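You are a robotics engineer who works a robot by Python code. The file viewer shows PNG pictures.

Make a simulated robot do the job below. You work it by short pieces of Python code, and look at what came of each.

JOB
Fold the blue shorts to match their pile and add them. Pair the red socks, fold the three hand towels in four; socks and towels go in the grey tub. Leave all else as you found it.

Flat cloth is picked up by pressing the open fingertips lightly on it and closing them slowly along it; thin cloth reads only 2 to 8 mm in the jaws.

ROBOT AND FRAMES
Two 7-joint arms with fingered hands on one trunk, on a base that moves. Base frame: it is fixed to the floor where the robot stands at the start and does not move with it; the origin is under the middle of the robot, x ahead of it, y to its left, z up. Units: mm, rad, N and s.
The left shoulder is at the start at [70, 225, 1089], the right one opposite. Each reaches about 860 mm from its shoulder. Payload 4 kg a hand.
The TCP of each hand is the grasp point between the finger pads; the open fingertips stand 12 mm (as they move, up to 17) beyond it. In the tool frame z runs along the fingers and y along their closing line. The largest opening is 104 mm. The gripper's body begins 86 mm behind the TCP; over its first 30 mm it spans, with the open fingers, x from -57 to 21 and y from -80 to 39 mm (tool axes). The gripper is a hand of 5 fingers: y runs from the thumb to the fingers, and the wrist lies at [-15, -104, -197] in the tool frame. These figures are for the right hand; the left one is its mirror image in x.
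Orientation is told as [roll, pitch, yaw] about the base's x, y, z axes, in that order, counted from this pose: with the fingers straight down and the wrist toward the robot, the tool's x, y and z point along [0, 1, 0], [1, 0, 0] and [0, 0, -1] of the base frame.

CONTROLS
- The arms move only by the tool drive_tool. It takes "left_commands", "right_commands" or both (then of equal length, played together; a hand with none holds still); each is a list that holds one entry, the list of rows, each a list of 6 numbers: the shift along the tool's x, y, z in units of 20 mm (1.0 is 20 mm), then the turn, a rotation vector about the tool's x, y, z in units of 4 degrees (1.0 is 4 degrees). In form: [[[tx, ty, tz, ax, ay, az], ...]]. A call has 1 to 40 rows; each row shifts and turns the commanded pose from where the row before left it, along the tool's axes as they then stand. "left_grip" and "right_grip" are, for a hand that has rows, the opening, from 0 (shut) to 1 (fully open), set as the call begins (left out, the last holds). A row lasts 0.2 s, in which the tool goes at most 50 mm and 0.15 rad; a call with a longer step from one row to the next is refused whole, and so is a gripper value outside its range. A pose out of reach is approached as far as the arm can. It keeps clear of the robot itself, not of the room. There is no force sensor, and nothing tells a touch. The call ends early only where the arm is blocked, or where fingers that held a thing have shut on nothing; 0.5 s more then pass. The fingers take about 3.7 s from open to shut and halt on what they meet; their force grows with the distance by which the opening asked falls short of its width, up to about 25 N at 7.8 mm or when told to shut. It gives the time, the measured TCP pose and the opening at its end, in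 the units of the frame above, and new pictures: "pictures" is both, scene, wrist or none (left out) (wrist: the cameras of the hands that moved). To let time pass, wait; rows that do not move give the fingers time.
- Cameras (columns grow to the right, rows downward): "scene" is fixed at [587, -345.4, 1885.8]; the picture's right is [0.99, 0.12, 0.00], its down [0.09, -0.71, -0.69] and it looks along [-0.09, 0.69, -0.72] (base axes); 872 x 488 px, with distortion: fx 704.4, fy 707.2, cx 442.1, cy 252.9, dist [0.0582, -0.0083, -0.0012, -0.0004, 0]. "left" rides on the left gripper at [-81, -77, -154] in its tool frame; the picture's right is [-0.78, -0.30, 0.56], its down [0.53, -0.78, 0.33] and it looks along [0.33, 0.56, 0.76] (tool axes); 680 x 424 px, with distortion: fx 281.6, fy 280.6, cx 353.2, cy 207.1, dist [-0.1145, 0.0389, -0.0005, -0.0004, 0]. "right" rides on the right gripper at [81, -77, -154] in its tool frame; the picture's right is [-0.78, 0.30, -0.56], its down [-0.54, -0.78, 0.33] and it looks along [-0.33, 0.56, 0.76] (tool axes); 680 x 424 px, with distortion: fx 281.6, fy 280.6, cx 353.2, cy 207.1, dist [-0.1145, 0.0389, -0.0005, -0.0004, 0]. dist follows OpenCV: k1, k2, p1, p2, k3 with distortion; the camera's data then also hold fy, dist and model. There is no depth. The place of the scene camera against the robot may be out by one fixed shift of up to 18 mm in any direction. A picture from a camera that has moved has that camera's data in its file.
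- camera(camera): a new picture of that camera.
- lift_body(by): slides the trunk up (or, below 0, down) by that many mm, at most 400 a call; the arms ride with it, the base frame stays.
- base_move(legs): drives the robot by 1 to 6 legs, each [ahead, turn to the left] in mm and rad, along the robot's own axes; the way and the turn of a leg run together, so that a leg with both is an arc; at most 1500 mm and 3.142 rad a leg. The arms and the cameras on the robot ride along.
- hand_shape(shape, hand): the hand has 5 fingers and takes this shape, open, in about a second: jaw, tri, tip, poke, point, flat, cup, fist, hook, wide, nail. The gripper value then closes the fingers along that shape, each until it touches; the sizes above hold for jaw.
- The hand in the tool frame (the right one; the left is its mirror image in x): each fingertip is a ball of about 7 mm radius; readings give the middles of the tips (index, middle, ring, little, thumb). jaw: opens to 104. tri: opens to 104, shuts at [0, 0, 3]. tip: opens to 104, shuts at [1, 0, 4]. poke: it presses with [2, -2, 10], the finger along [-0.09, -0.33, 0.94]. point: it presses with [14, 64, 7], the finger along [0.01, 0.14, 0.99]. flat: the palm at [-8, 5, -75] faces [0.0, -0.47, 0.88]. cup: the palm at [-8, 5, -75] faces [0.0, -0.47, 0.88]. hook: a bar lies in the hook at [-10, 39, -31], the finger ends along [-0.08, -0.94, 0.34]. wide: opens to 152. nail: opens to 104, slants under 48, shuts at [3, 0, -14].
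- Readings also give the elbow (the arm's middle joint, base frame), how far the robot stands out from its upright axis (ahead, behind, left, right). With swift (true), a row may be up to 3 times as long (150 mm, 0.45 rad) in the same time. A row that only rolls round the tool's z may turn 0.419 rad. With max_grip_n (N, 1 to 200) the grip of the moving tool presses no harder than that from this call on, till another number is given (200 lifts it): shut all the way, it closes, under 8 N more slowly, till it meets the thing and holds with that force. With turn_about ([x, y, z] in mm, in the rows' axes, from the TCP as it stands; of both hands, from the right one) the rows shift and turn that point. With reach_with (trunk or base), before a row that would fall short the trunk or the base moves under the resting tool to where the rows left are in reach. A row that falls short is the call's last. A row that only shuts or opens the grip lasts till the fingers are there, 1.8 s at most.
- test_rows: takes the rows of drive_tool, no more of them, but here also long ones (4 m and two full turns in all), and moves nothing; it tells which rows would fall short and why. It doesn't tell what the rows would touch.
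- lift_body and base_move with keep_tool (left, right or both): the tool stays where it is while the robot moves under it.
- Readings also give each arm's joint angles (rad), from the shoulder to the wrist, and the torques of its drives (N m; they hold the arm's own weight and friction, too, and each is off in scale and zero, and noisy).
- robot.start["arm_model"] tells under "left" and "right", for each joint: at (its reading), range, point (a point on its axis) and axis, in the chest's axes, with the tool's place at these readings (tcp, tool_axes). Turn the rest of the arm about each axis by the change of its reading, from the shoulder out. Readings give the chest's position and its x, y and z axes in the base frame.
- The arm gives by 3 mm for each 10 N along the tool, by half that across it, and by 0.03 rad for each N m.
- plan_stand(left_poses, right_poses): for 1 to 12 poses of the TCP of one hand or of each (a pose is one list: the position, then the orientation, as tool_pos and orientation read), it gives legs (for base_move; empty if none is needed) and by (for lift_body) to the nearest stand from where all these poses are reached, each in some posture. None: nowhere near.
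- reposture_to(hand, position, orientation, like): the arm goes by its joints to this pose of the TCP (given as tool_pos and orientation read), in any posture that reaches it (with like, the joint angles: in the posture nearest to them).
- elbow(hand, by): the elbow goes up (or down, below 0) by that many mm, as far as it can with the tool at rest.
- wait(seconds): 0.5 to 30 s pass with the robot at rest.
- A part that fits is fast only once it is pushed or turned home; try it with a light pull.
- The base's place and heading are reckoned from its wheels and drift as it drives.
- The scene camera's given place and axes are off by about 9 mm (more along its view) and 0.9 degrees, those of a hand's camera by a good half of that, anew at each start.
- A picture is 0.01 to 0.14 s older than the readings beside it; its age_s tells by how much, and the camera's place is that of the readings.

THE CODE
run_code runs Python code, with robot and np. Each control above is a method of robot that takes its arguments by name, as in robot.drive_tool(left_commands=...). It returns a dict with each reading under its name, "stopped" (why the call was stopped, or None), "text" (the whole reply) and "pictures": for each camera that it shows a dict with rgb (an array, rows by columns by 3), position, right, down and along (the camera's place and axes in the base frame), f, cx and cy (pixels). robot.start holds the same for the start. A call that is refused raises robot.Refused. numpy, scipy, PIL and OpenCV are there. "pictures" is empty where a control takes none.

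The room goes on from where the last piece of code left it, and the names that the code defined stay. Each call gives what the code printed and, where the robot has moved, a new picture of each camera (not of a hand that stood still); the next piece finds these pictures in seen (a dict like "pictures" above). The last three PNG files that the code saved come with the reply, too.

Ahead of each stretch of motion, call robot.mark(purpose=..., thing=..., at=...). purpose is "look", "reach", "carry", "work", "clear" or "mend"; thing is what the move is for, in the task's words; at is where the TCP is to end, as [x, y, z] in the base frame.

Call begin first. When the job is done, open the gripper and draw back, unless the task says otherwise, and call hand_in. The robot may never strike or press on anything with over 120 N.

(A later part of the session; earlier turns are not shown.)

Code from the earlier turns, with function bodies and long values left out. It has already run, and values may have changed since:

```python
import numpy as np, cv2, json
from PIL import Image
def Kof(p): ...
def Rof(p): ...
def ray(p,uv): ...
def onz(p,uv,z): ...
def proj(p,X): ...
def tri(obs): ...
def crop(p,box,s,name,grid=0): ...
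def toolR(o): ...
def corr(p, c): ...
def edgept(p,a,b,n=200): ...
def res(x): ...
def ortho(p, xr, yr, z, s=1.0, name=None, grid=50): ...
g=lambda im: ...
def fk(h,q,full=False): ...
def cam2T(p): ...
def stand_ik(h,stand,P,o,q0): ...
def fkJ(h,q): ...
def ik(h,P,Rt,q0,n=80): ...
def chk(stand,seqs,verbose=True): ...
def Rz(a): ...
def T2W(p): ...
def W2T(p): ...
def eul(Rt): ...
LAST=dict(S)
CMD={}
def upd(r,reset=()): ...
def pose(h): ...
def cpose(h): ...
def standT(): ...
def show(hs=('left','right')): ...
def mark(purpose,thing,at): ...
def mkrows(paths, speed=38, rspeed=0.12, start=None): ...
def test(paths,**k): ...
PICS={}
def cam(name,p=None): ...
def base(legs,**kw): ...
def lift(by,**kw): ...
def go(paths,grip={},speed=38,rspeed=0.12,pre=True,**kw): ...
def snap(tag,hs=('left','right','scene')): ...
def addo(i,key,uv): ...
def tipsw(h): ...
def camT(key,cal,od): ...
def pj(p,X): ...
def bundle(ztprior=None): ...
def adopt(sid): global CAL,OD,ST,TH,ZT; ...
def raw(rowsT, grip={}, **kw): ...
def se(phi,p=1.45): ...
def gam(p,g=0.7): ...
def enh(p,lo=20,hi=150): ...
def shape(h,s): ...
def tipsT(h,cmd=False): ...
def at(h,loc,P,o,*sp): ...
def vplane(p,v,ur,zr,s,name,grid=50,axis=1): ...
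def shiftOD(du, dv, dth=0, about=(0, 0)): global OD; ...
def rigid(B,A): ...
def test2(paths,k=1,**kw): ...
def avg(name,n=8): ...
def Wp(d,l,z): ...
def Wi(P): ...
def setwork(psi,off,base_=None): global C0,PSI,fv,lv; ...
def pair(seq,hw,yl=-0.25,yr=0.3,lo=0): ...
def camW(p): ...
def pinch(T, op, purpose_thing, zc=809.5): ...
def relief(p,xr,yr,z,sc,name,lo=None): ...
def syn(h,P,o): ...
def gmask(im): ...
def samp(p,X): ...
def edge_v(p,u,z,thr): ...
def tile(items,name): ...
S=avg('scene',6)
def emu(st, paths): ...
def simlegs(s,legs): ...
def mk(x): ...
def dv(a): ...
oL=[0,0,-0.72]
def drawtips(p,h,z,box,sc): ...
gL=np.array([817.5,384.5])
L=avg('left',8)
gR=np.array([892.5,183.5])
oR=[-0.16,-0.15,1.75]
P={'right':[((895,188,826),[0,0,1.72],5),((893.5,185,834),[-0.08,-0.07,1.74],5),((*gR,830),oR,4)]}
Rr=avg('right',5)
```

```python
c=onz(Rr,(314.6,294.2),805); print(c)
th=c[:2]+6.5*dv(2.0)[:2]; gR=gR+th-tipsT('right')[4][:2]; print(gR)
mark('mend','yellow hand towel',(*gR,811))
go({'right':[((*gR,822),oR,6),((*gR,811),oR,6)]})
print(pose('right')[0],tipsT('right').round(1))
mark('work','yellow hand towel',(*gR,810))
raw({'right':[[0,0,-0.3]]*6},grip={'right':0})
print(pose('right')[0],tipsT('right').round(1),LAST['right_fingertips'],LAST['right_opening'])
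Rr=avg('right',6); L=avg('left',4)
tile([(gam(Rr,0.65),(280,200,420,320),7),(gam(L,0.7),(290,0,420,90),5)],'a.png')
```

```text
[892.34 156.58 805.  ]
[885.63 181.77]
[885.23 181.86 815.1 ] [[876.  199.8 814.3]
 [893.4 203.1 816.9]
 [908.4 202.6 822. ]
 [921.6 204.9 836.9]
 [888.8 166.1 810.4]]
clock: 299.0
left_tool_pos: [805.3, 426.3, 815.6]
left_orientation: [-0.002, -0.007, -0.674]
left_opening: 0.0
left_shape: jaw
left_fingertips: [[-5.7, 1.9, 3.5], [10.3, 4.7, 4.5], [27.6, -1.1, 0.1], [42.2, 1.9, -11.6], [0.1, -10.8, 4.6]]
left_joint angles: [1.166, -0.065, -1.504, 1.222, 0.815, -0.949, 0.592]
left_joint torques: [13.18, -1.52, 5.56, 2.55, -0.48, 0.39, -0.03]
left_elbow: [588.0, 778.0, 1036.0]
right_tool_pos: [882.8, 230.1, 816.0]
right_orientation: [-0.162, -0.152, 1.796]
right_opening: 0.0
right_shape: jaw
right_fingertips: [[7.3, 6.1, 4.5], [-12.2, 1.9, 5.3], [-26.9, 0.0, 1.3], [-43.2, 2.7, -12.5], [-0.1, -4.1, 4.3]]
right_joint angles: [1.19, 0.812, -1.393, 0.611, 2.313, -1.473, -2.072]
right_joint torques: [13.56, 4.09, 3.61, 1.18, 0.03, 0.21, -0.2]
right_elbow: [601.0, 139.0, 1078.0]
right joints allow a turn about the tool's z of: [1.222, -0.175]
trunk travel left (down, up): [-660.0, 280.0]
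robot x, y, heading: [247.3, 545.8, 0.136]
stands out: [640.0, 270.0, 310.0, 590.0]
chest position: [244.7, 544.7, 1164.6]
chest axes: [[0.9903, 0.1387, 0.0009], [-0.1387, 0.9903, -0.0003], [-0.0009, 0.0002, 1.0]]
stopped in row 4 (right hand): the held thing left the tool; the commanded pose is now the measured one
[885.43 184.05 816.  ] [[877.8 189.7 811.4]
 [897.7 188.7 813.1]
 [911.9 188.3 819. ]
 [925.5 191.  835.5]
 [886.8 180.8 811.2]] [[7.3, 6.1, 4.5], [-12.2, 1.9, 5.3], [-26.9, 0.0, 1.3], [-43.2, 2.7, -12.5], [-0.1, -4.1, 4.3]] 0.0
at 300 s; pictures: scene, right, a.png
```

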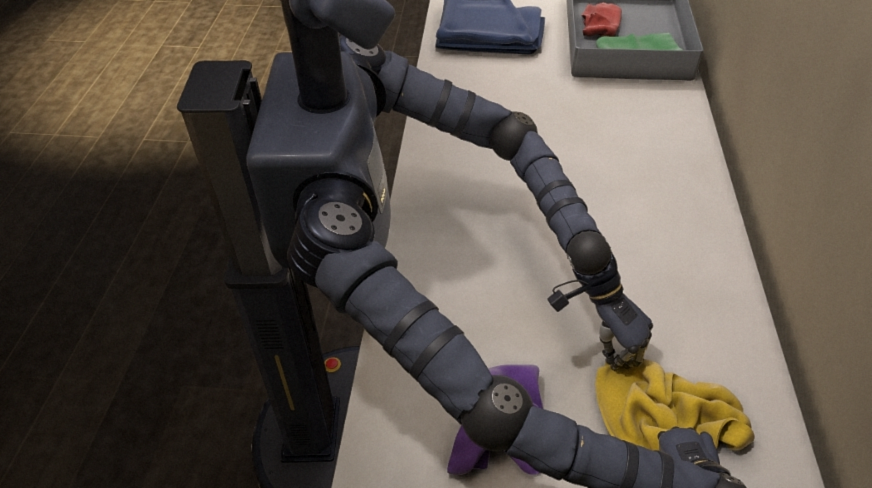

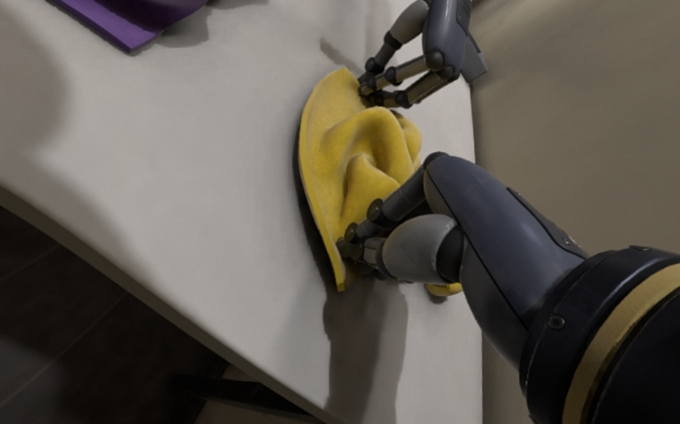

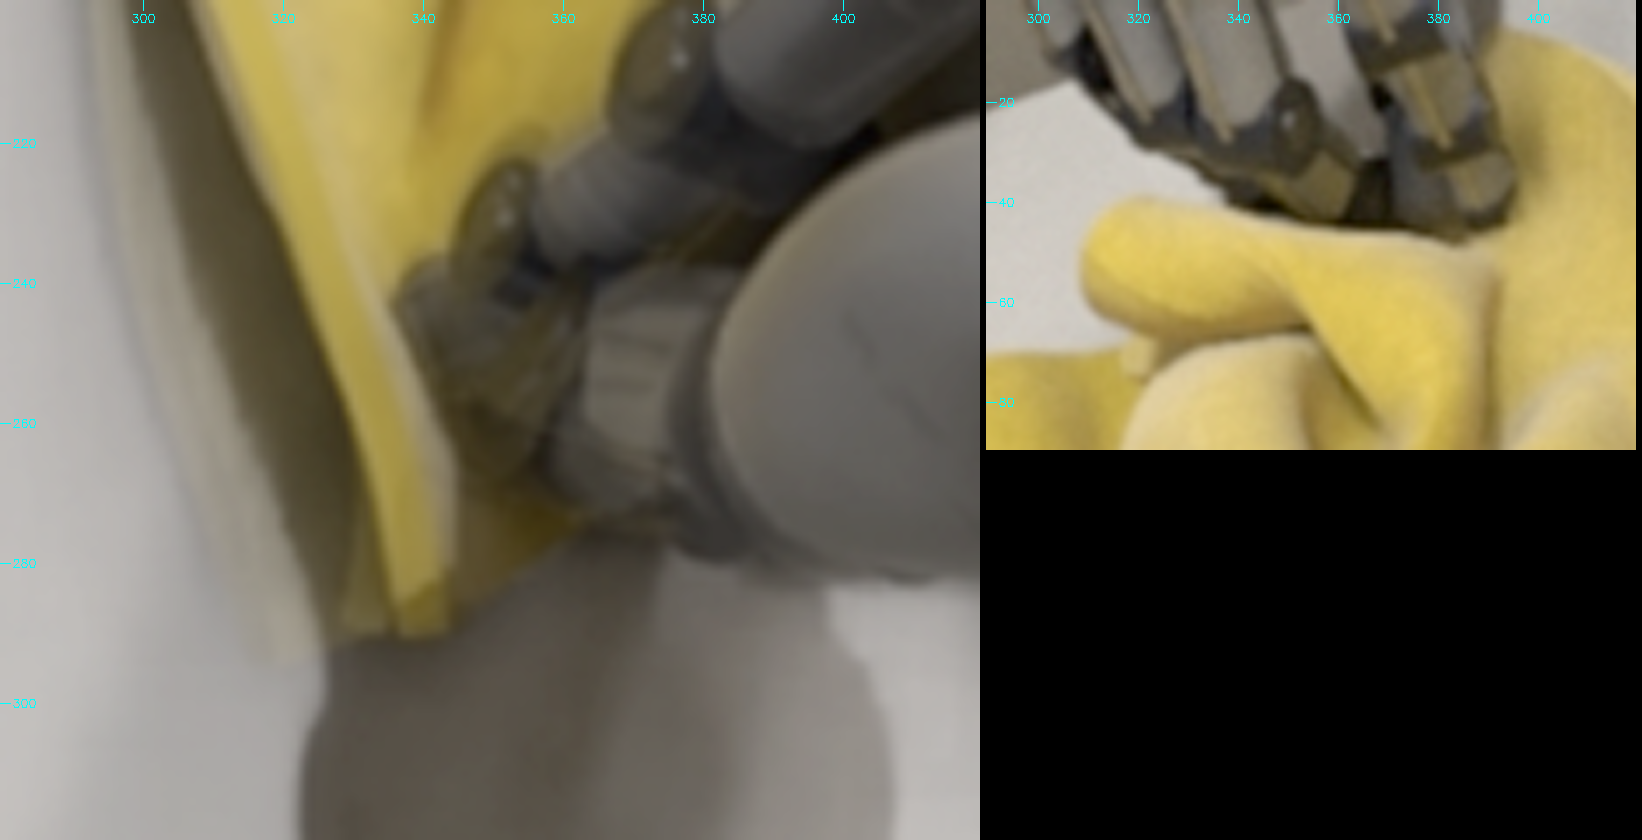

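```python
CMD['right']=(np.array(LAST['right_tool_pos'],float),toolR(LAST['right_orientation']))
Rr=avg('right',8); L=avg('left',6); PICS['y3']={'left':L,'right':Rr}
tile([(gam(Rr,0.65),(270,170,420,320),6),(gam(L,0.7),(290,0,470,150),5)],'a.png')
crop(gam(L,0.75),(230,0,480,320),3,'b.png',20)
r=robot.camera(camera='right'); upd(r); print(LAST['right_fingertips'],LAST['left_fingertips'],LAST['clock'])
```

```text
[[7.3, 6.1, 4.5], [-12.2, 1.9, 5.3], [-26.9, 0.0, 1.3], [-43.2, 2.7, -12.5], [-0.1, -4.1, 4.3]] [[-5.7, 1.9, 3.5], [10.3, 4.7, 4.5], [27.6, -1.1, 0.1], [42.2, 1.9, -11.6], [0.1, -10.8, 4.6]] 299.0
at 306 s; pictures: a.png, b.png
```

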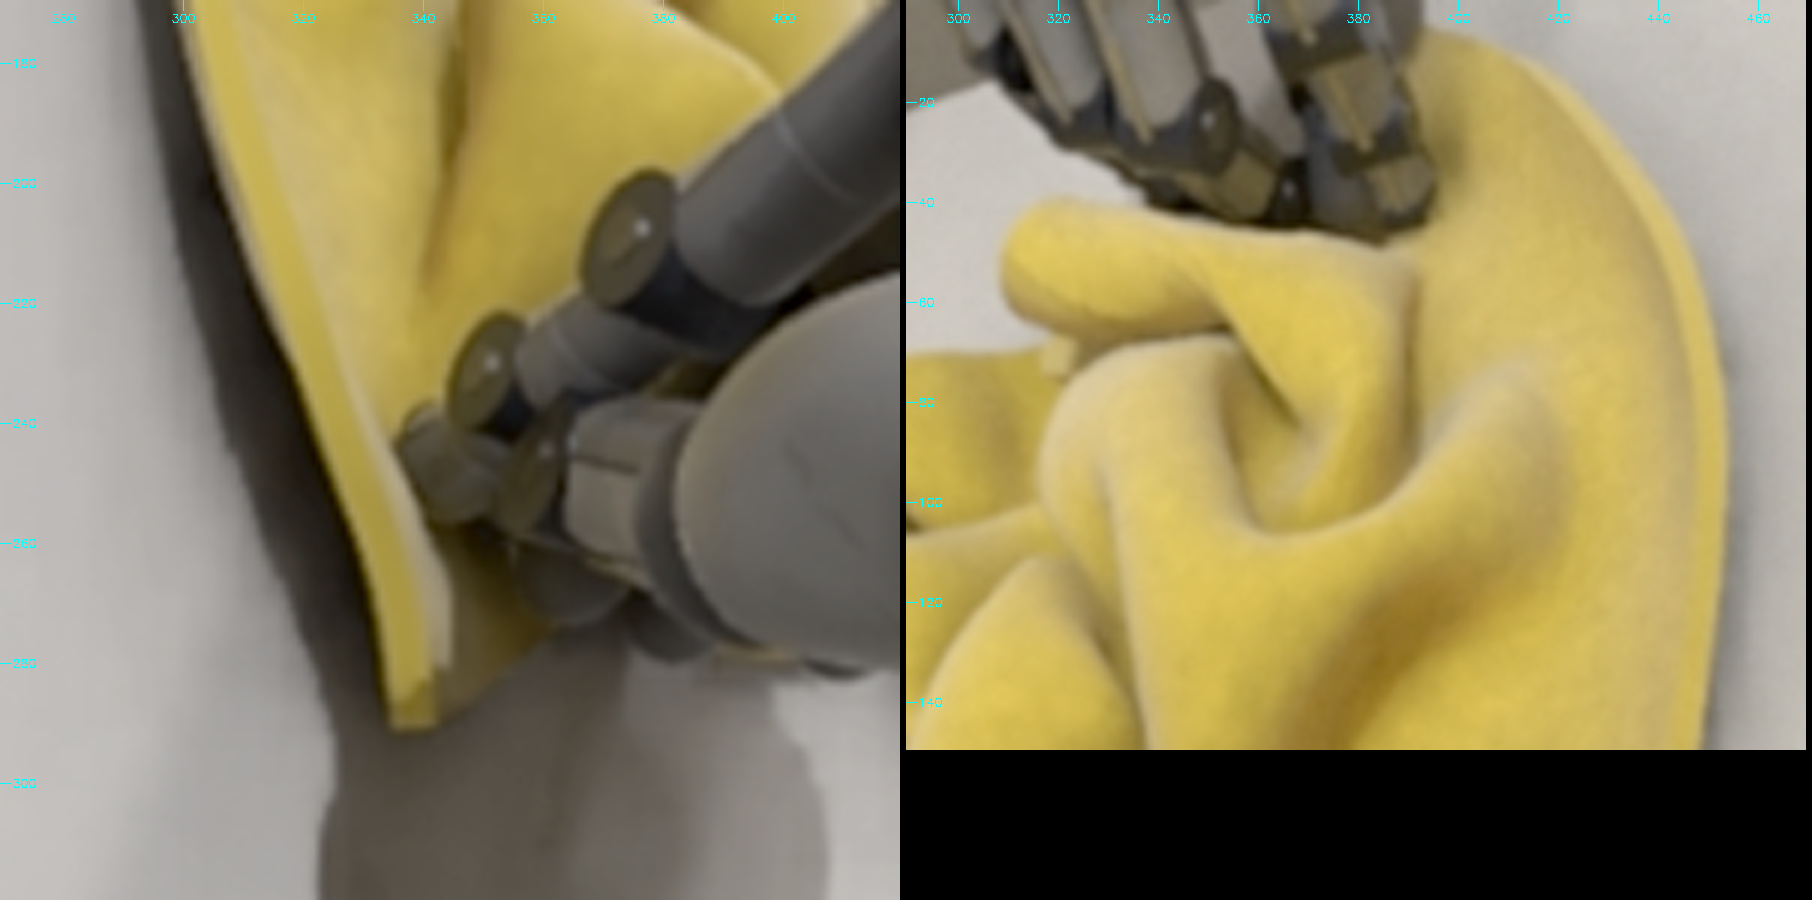

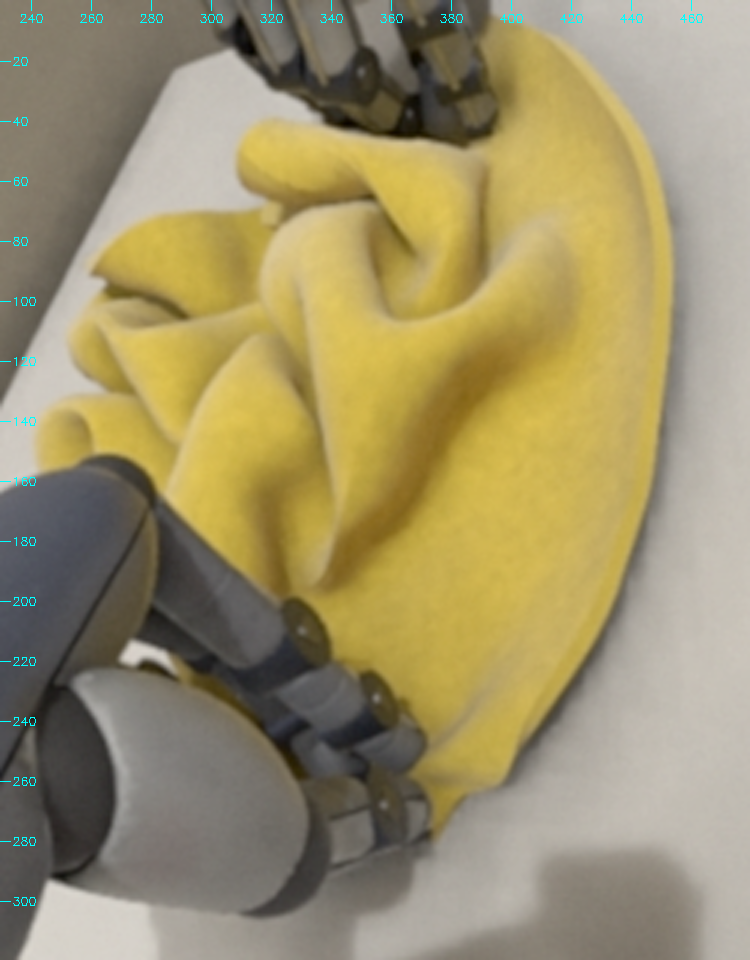

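```python
oR=[-0.16,-0.27,1.75]
P={'right':[((885,184,828),[-0.16,-0.17,1.75],5),((882,185,838),[-0.16,-0.24,1.75],4),((880,186,836),oR,2)]}
if test2({'right':P['right']+[((880,178,808),oR)]}):
    mark('mend','yellow hand towel',(880,184,812))
    go(P,grip={'right':38})
    Rr=avg('right',5); L=avg('left',5); print(tipsT('right').round(1),LAST['right_opening'],LAST['left_fingertips'])
    Image.fromarray(drawtips(gam(Rr,0.8),'right',805,(260,160,420,340),5)).save('a.png')
    crop(gam(L,0.7),(290,0,470,150),5,'b.png',20)
```

```text
9 rows: every row is in reach
[[871.3 210.3 835.4]
 [887.3 212.2 837.9]
 [902.9 213.6 844.3]
 [916.6 215.  858.4]
 [886.  159.6 822.5]] 35.6 [[-5.7, 1.9, 3.5], [10.3, 4.7, 4.5], [27.6, -1.1, 0.1], [42.2, 1.9, -11.6], [0.1, -10.8, 4.6]]
at 310 s; pictures: scene, right, a.png, b.png
```

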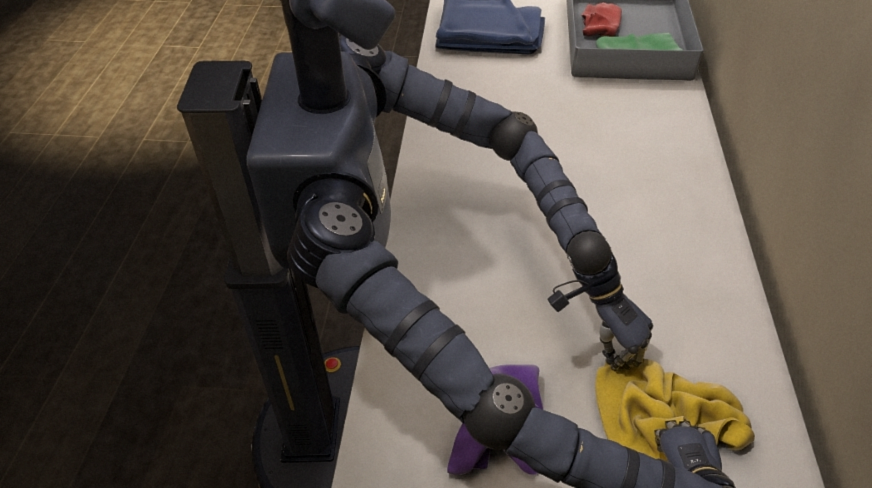

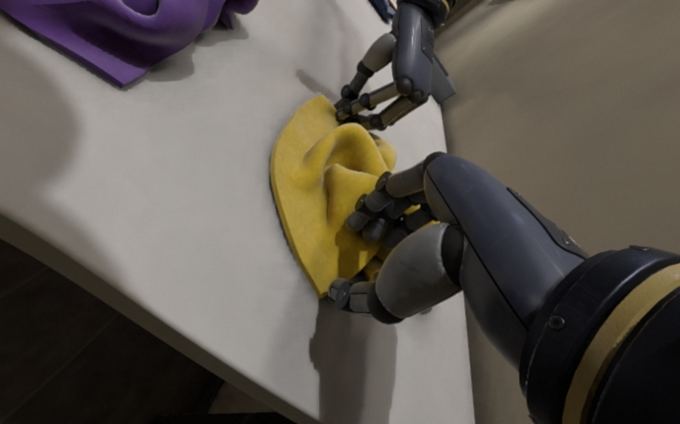

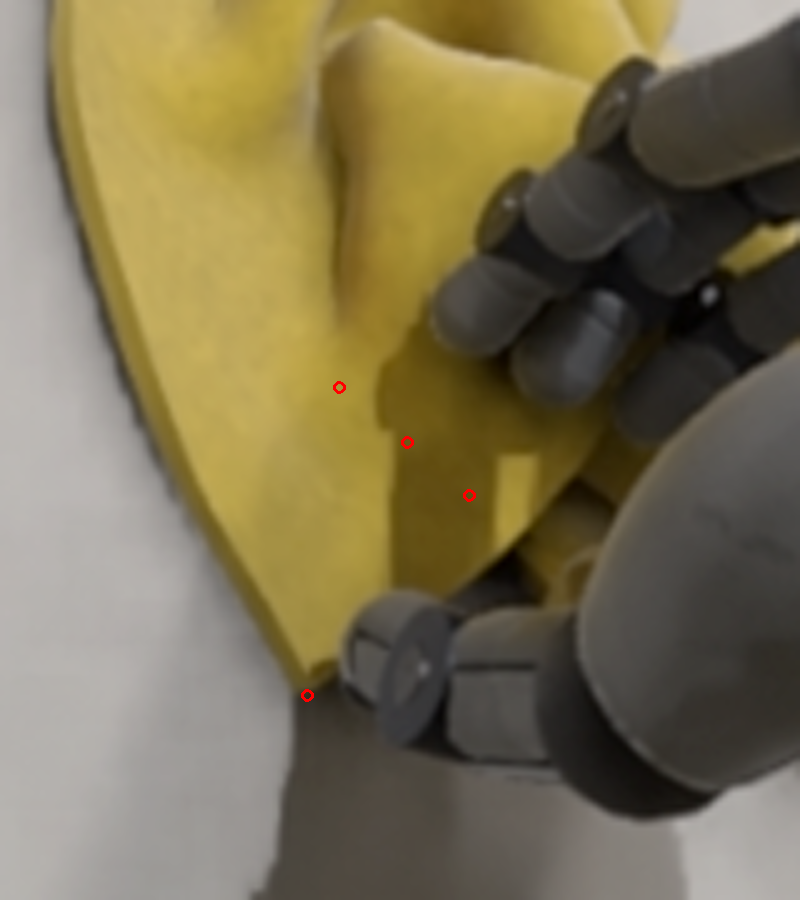

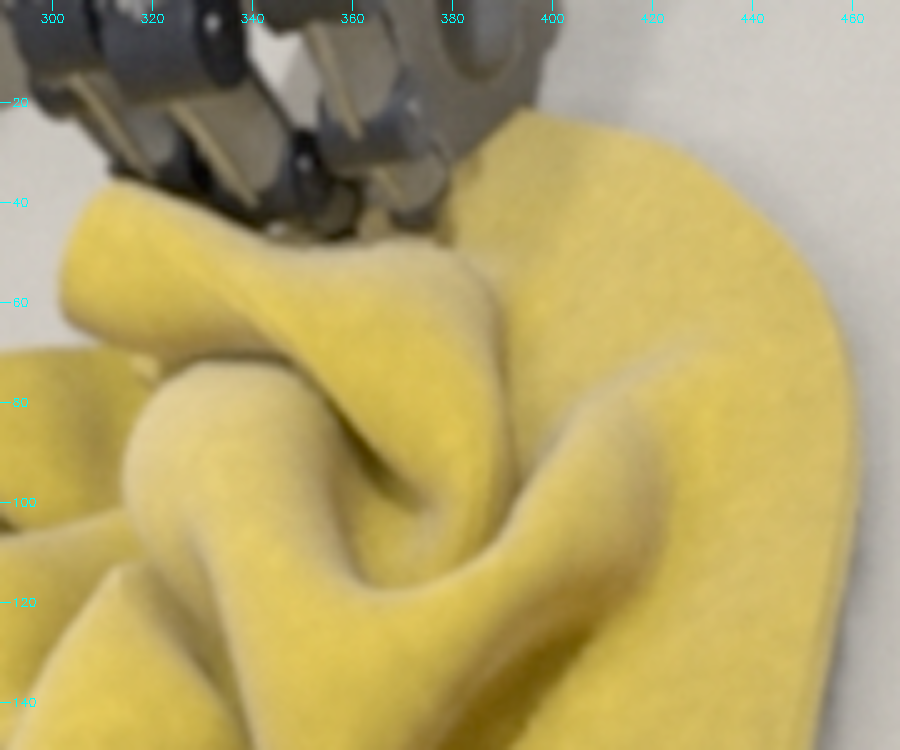

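```python
c=onz(Rr,(321.3,295.5),804); print(c, tri([(Rr,(321.3,295.5)),(L,(395,21.3))]))
tth=np.array(LAST['right_fingertips'])[4]; print(tth)
def bythumb(X,o): return np.array(X,float)-toolR(o)@tth
o1=[-0.16,-0.38,1.58]; th=c[:2]+13*dv(1.9)[:2]; th2=th+[-28,-29]
P={'right':[(bythumb((*th,820),o1),o1,6),(bythumb((*th,807.5),o1),o1,6)]}
P2={'right':[(bythumb((*th2,807.5),o1),o1,7)]}
o2=[-0.06,-0.06,1.58]
if test2({'right':P['right']+P2['right']+[(bythumb((*th2,806),o2),o2)]}):
    mark('mend','yellow hand towel',P2['right'][0][0])
    go(P); print(tipsT('right').round(1)); go(P2)
    Rr=avg('right',5); L=avg('left',5); print(tipsT('right').round(1),LAST['right_opening'],LAST['right_fingertips'])
    crop(gam(Rr,0.8),(260,160,420,340),5,'a.png',20)
    crop(gam(L,0.7),(290,0,490,150),5,'b.png',20)
```

```text
[886.02 162.57 804.  ] (array([885.43, 161.86, 804.88]), [0.024710537947034983, 0.024710537947015065])
[ -0.3 -27.5   3.2]
14 rows: every row is in reach
[[876.4 223.3 827.7]
 [893.2 221.5 830.1]
 [908.1 220.2 836.5]
 [921.  216.6 849.9]
 [882.8 177.2 812.1]]
[[849.7 196.3 829.1]
 [866.  195.8 832.2]
 [881.4 193.2 838. ]
 [894.3 189.6 851.5]
 [855.5 145.6 811.5]] 39.3 [[5.4, 26.5, 3.7], [-11.2, 27.0, 3.4], [-27.4, 26.6, -0.3], [-42.4, 28.1, -11.8], [-0.1, -27.2, 2.1]]
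at 314 s; pictures: scene, right, a.png, b.png
```

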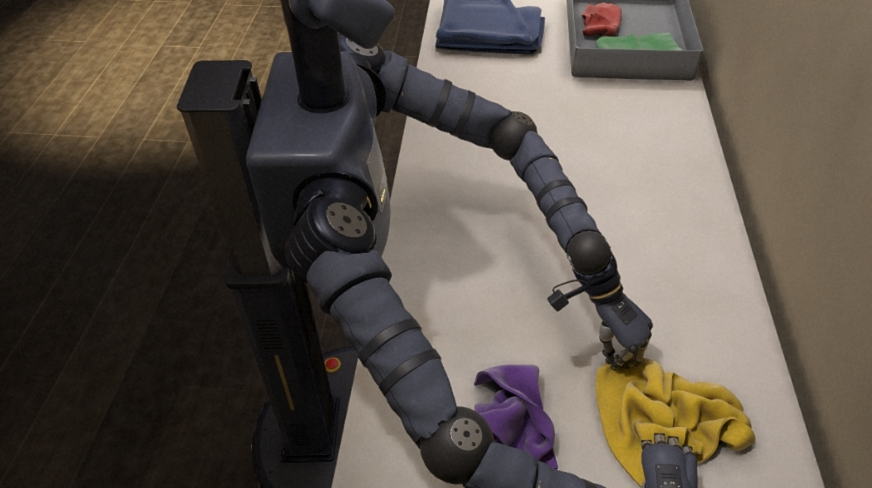

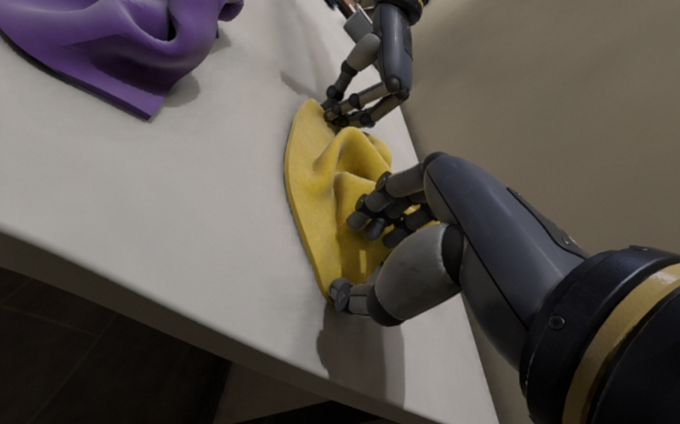

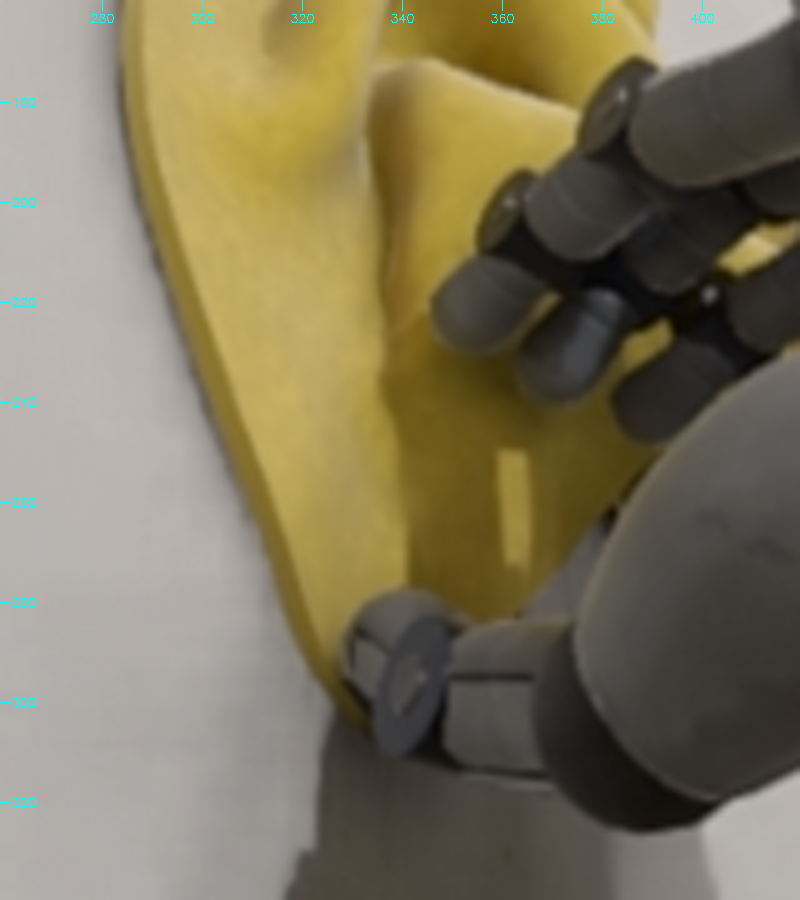

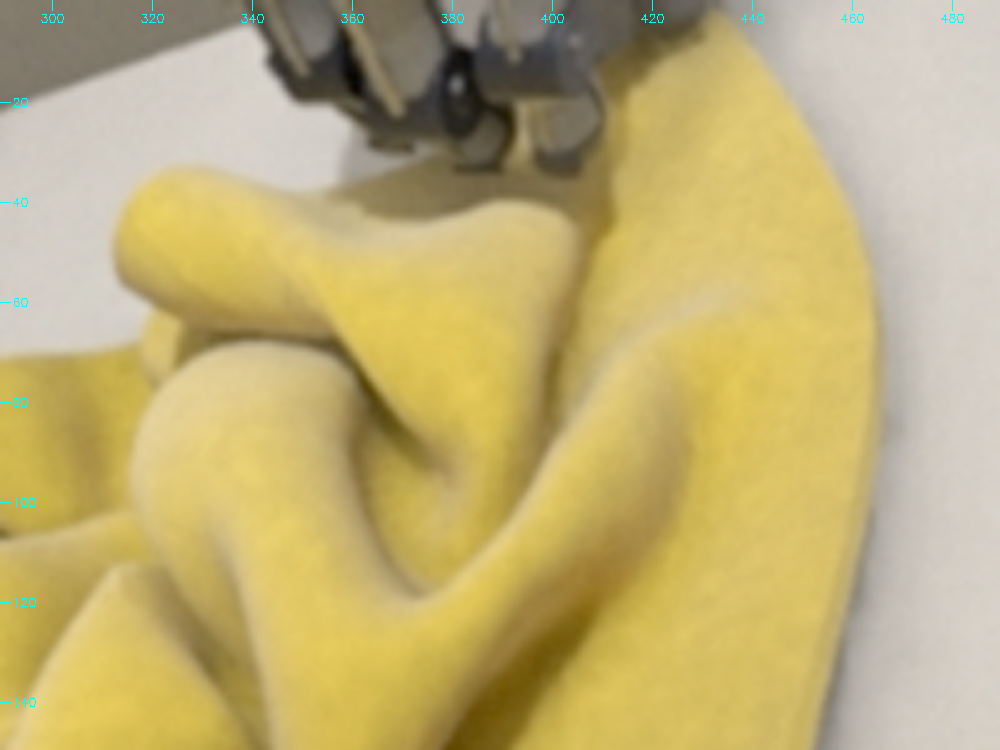

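```python
o2=[-0.05,-0.04,1.62]; th3=np.array([855.,145.])
om=[-0.1,-0.21,1.6]
go({'right':[(bythumb((*th3,807),om),om),(bythumb((*th3,806.5),o2),o2)]},rspeed=0.09)
print(pose('right'),cpose('right')[0],tipsT('right').round(1),LAST['right_fingertips'])
Rr=avg('right',5); crop(gam(Rr,0.8),(260,160,420,340),5,'a.png',20)
```

```text
(array([854.9 , 173.59, 815.7 ]), array([-0.06, -0.04,  1.62])) [853.2  172.3  810.78] [[848.4 199.9 812.7]
 [864.9 201.2 814.1]
 [880.9 201.4 818.7]
 [895.1 203.1 831.2]
 [855.3 140.8 810.7]] [[5.4, 26.5, 3.7], [-11.2, 27.0, 3.4], [-27.4, 26.6, -0.3], [-42.4, 28.1, -11.8], [1.5, -32.9, 3.6]]
at 315 s; pictures: scene, right, a.png
```

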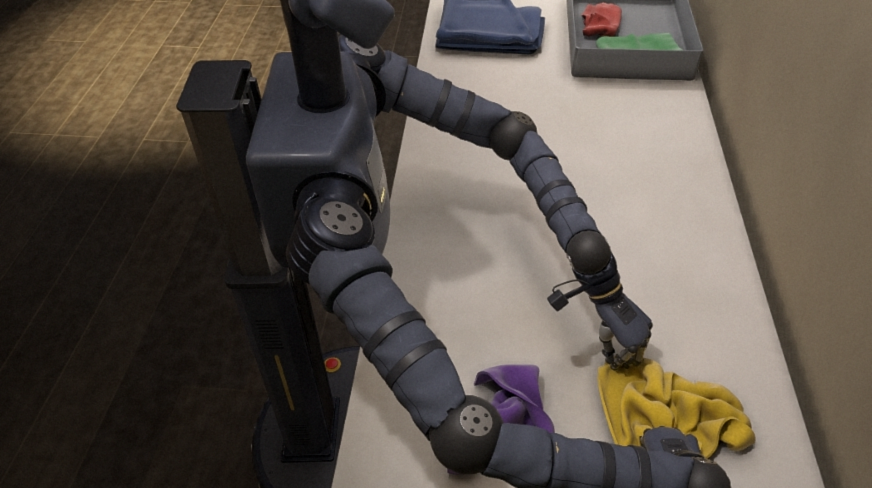

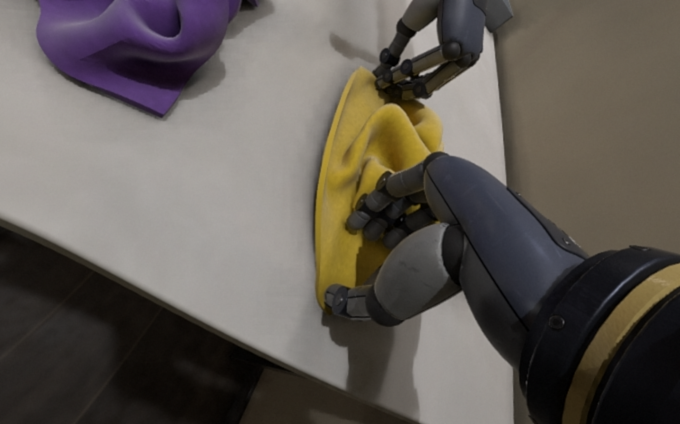

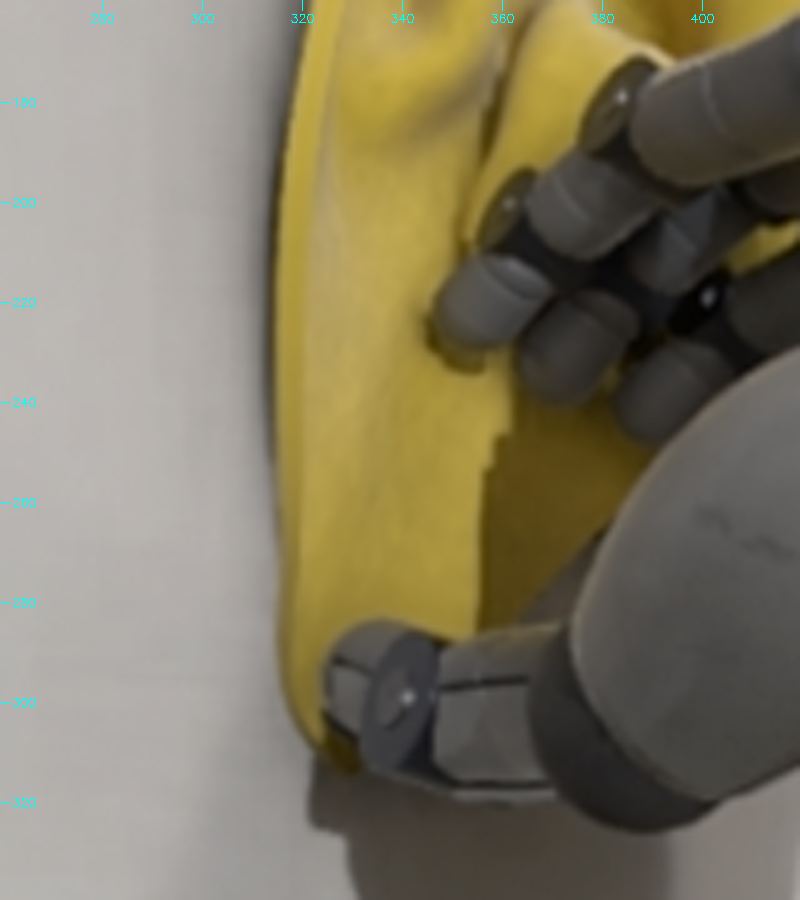

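```python
o3=[0.0,0.01,1.62]
go({'right':[((853.5,172.3,809.8),o3)]},rspeed=0.05)
print(pose('right'),tipsT('right').round(1),LAST['right_fingertips'])
mark('work','yellow hand towel',(853.5,172.3,810))
r=raw({'right':[[0,0,0]]*8},grip={'right':0})
if r['stopped']: CMD['right']=(np.array(LAST['right_tool_pos'],float),toolR(LAST['right_orientation']))
print(pose('right'),tipsT('right').round(1),LAST['right_fingertips'],LAST['right_opening'])
Rr=avg('right',3); L=avg('left',3); tile([(gam(Rr,0.65),(280,180,420,320),6),(gam(L,0.7),(330,0,480,110),5)],'a.png')
```

```text
(array([854.86, 174.89, 814.7 ]), array([-0.01, -0.  ,  1.62])) [[847.5 195.1 811.2]
 [865.5 196.3 811.4]
 [880.6 192.2 815. ]
 [896.5 196.4 827.5]
 [855.8 154.1 811.9]] [[6.3, 20.6, 3.5], [-11.7, 20.8, 3.5], [-26.6, 16.0, 0.0], [-42.8, 19.4, -12.4], [0.2, -20.8, 2.7]]
clock: 318.9
left_tool_pos: [805.7, 426.7, 815.9]
left_orientation: [-0.002, -0.005, -0.674]
left_opening: 0.0
left_shape: jaw
left_fingertips: [[-5.8, 3.0, 3.7], [10.3, 4.7, 4.5], [27.6, -1.1, 0.1], [42.2, 1.9, -11.6], [0.1, -10.8, 4.6]]
left_joint angles: [1.166, -0.065, -1.504, 1.22, 0.817, -0.949, 0.59]
left_joint torques: [13.22, -1.69, 5.78, 2.92, -0.43, 0.55, 0.01]
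left_elbow: [589.0, 778.0, 1037.0]
right_tool_pos: [853.5, 217.6, 816.4]
right_orientation: [-0.003, -0.002, 1.667]
right_opening: 0.0
right_shape: jaw
right_fingertips: [[6.7, 4.2, 4.8], [-11.9, 2.5, 3.8], [-27.4, -0.9, 0.7], [-43.3, 0.9, -12.1], [-0.4, -2.5, 3.1]]
right_joint angles: [1.178, 0.934, -1.368, 0.894, 2.124, -1.386, -1.721]
right_joint torques: [11.36, 3.85, 4.16, 1.54, 0.13, 0.18, -0.15]
right_elbow: [577.0, 108.0, 1087.0]
right joints allow a turn about the tool's z of: [1.047, -0.873]
trunk travel left (down, up): [-660.0, 280.0]
robot x, y, heading: [247.3, 545.8, 0.136]
stands out: [620.0, 270.0, 310.0, 570.0]
chest position: [244.7, 544.7, 1164.5]
chest axes: [[0.9903, 0.1387, 0.0009], [-0.1387, 0.9903, -0.0003], [-0.0009, 0.0001, 1.0]]
stopped in row 8 (right hand): the held thing left the tool; the commanded pose is now the measured one
(array([855.57, 172.95, 816.4 ]), array([-0.  , -0.  ,  1.62])) [[848.7 176.8 811.6]
 [867.3 176.  812.6]
 [883.  173.4 815.8]
 [898.7 175.9 828.6]
 [856.1 170.5 813.3]] [[6.7, 4.2, 4.8], [-11.9, 2.5, 3.8], [-27.4, -0.9, 0.7], [-43.3, 0.9, -12.1], [-0.4, -2.5, 3.1]] 0.0
at 319 s; pictures: scene, right, a.png
```

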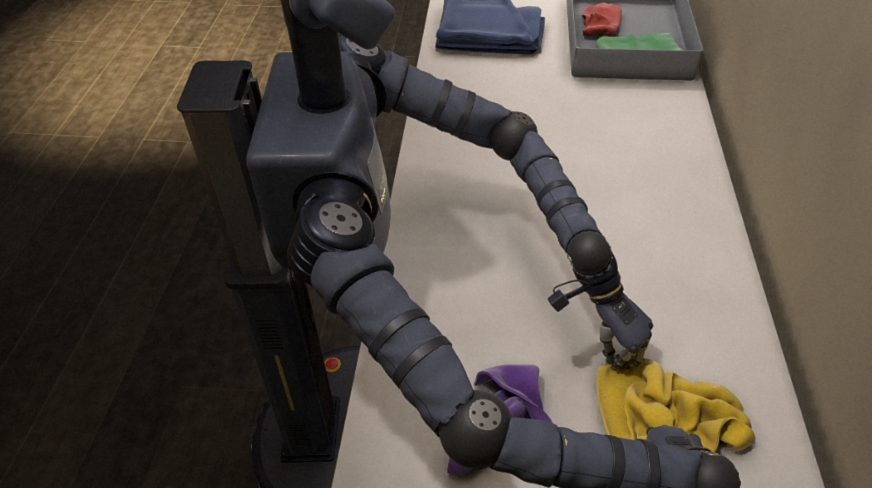

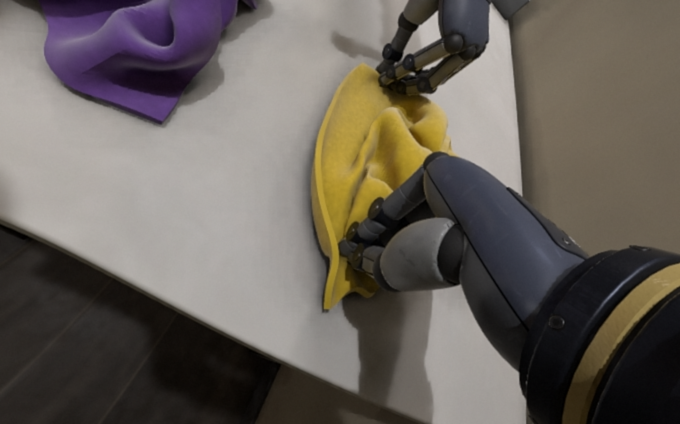

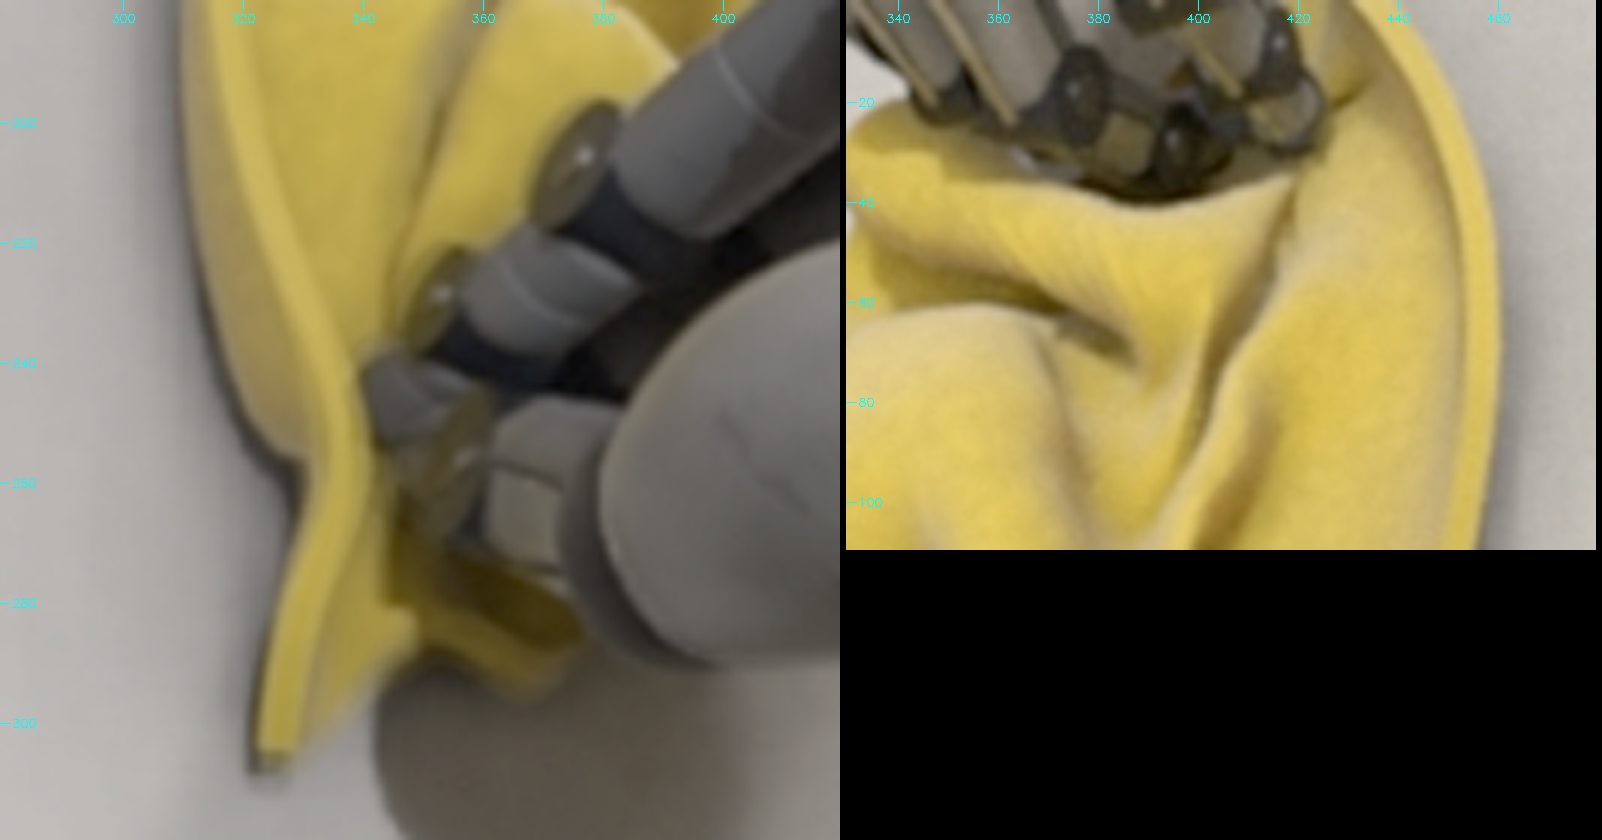

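```python
R0=avg('right',3)
mark('mend','yellow hand towel',(855,173,838))
go({'right':[((855.5,173,838),[0,0,1.62],7)]})
print(pose('right'),LAST['right_fingertips'],LAST['right_opening'])
Rr=avg('right',4); L=avg('left',3); tile([(gam(R0,0.65),(280,180,420,340),5),(gam(Rr,0.65),(280,180,420,340),5)],'a.png'); crop(gam(L,0.7),(300,0,500,150),5,'b.png',20)
```

```text
(array([855.14, 172.17, 834.7 ]), array([0.01, 0.  , 1.62])) [[5.7, 2.7, 3.8], [-12.7, 1.4, 4.9], [-27.4, -0.9, 0.7], [-43.3, 0.9, -12.1], [-2.9, 1.7, 1.6]] 0.0
at 321 s; pictures: scene, right, a.png, b.png
```

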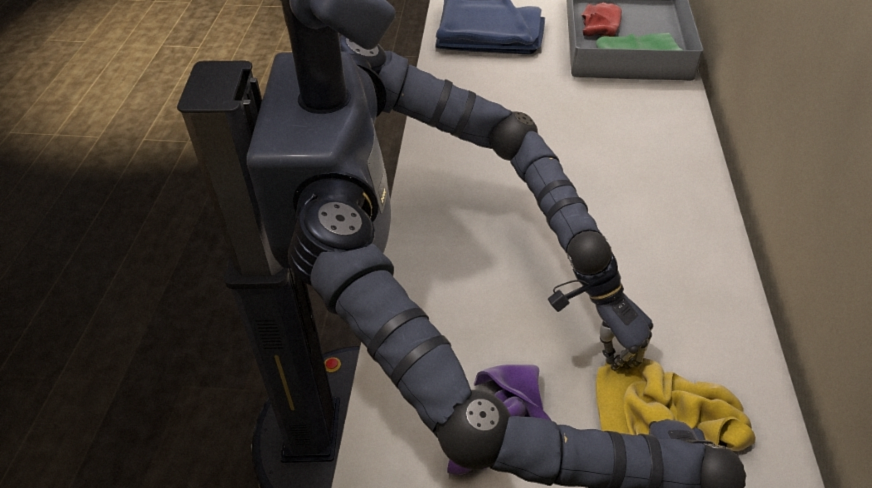

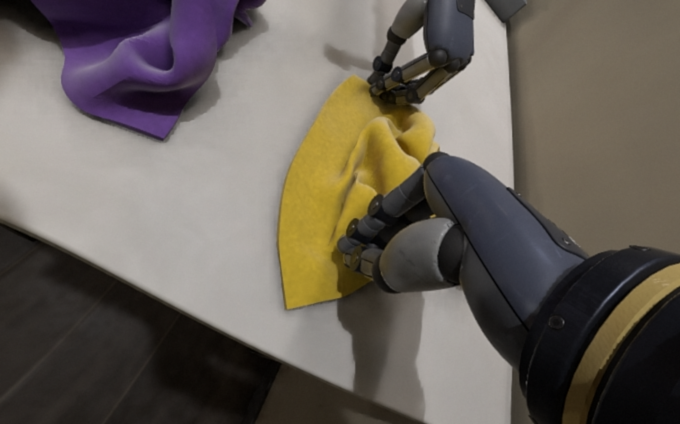

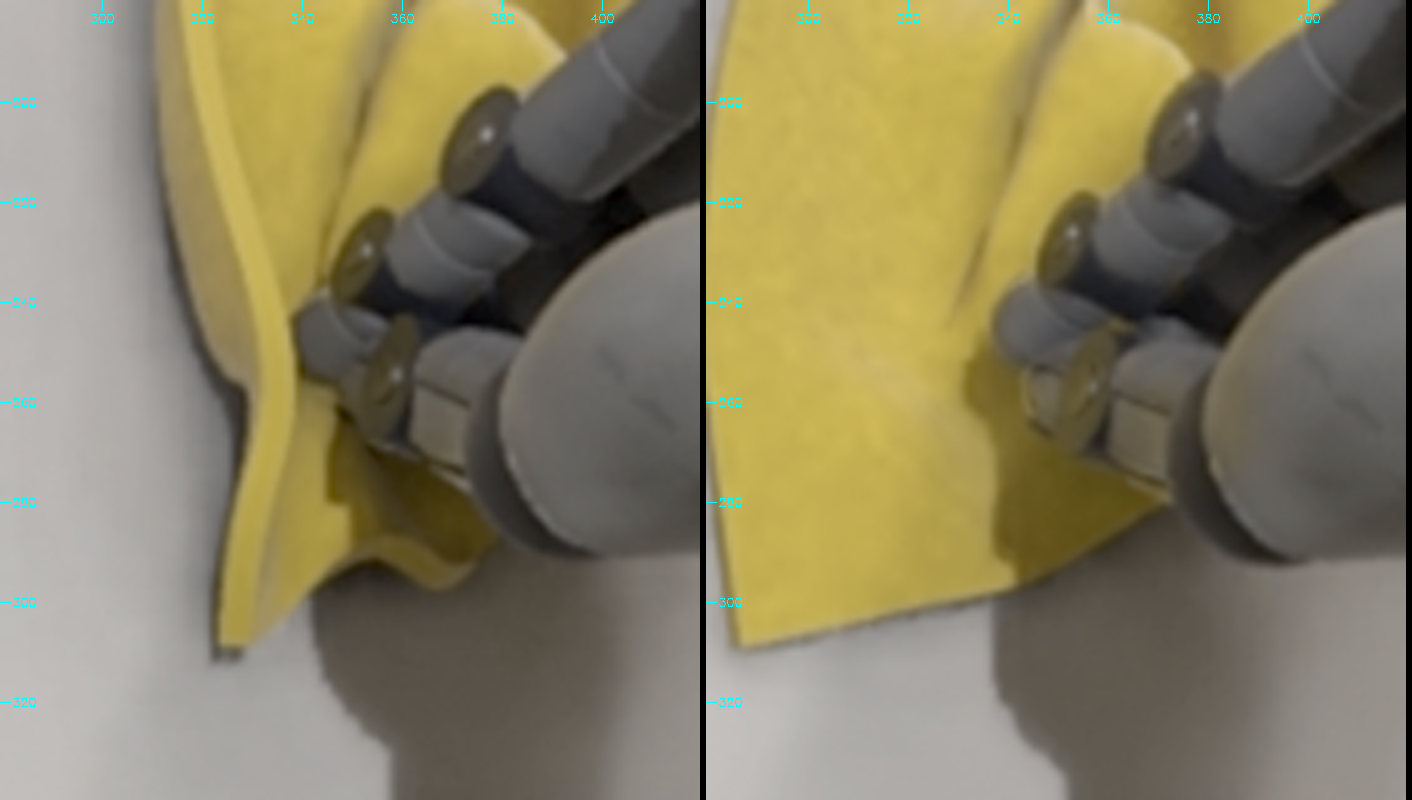

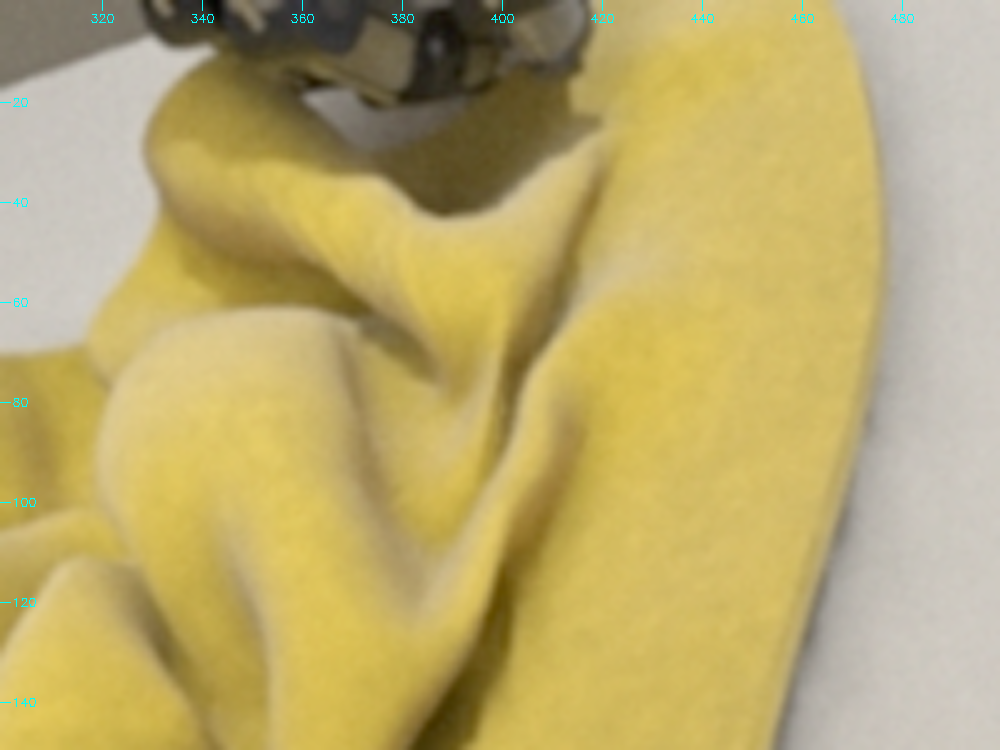

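```python
L=avg('left',10); Rr=avg('right',10)
tile([(gam(L,0.55),(300,200,420,310),7),(gam(Rr,0.55),(330,40,440,140),7)],'a.png')
ortho(Rr,(740,940),(110,430),804,3.5,'b.png',20);
print(onz(Rr,(285.8,309),804))
```

```text
[838.18 125.09 804.  ]
at 321 s; pictures: a.png, b.png
```

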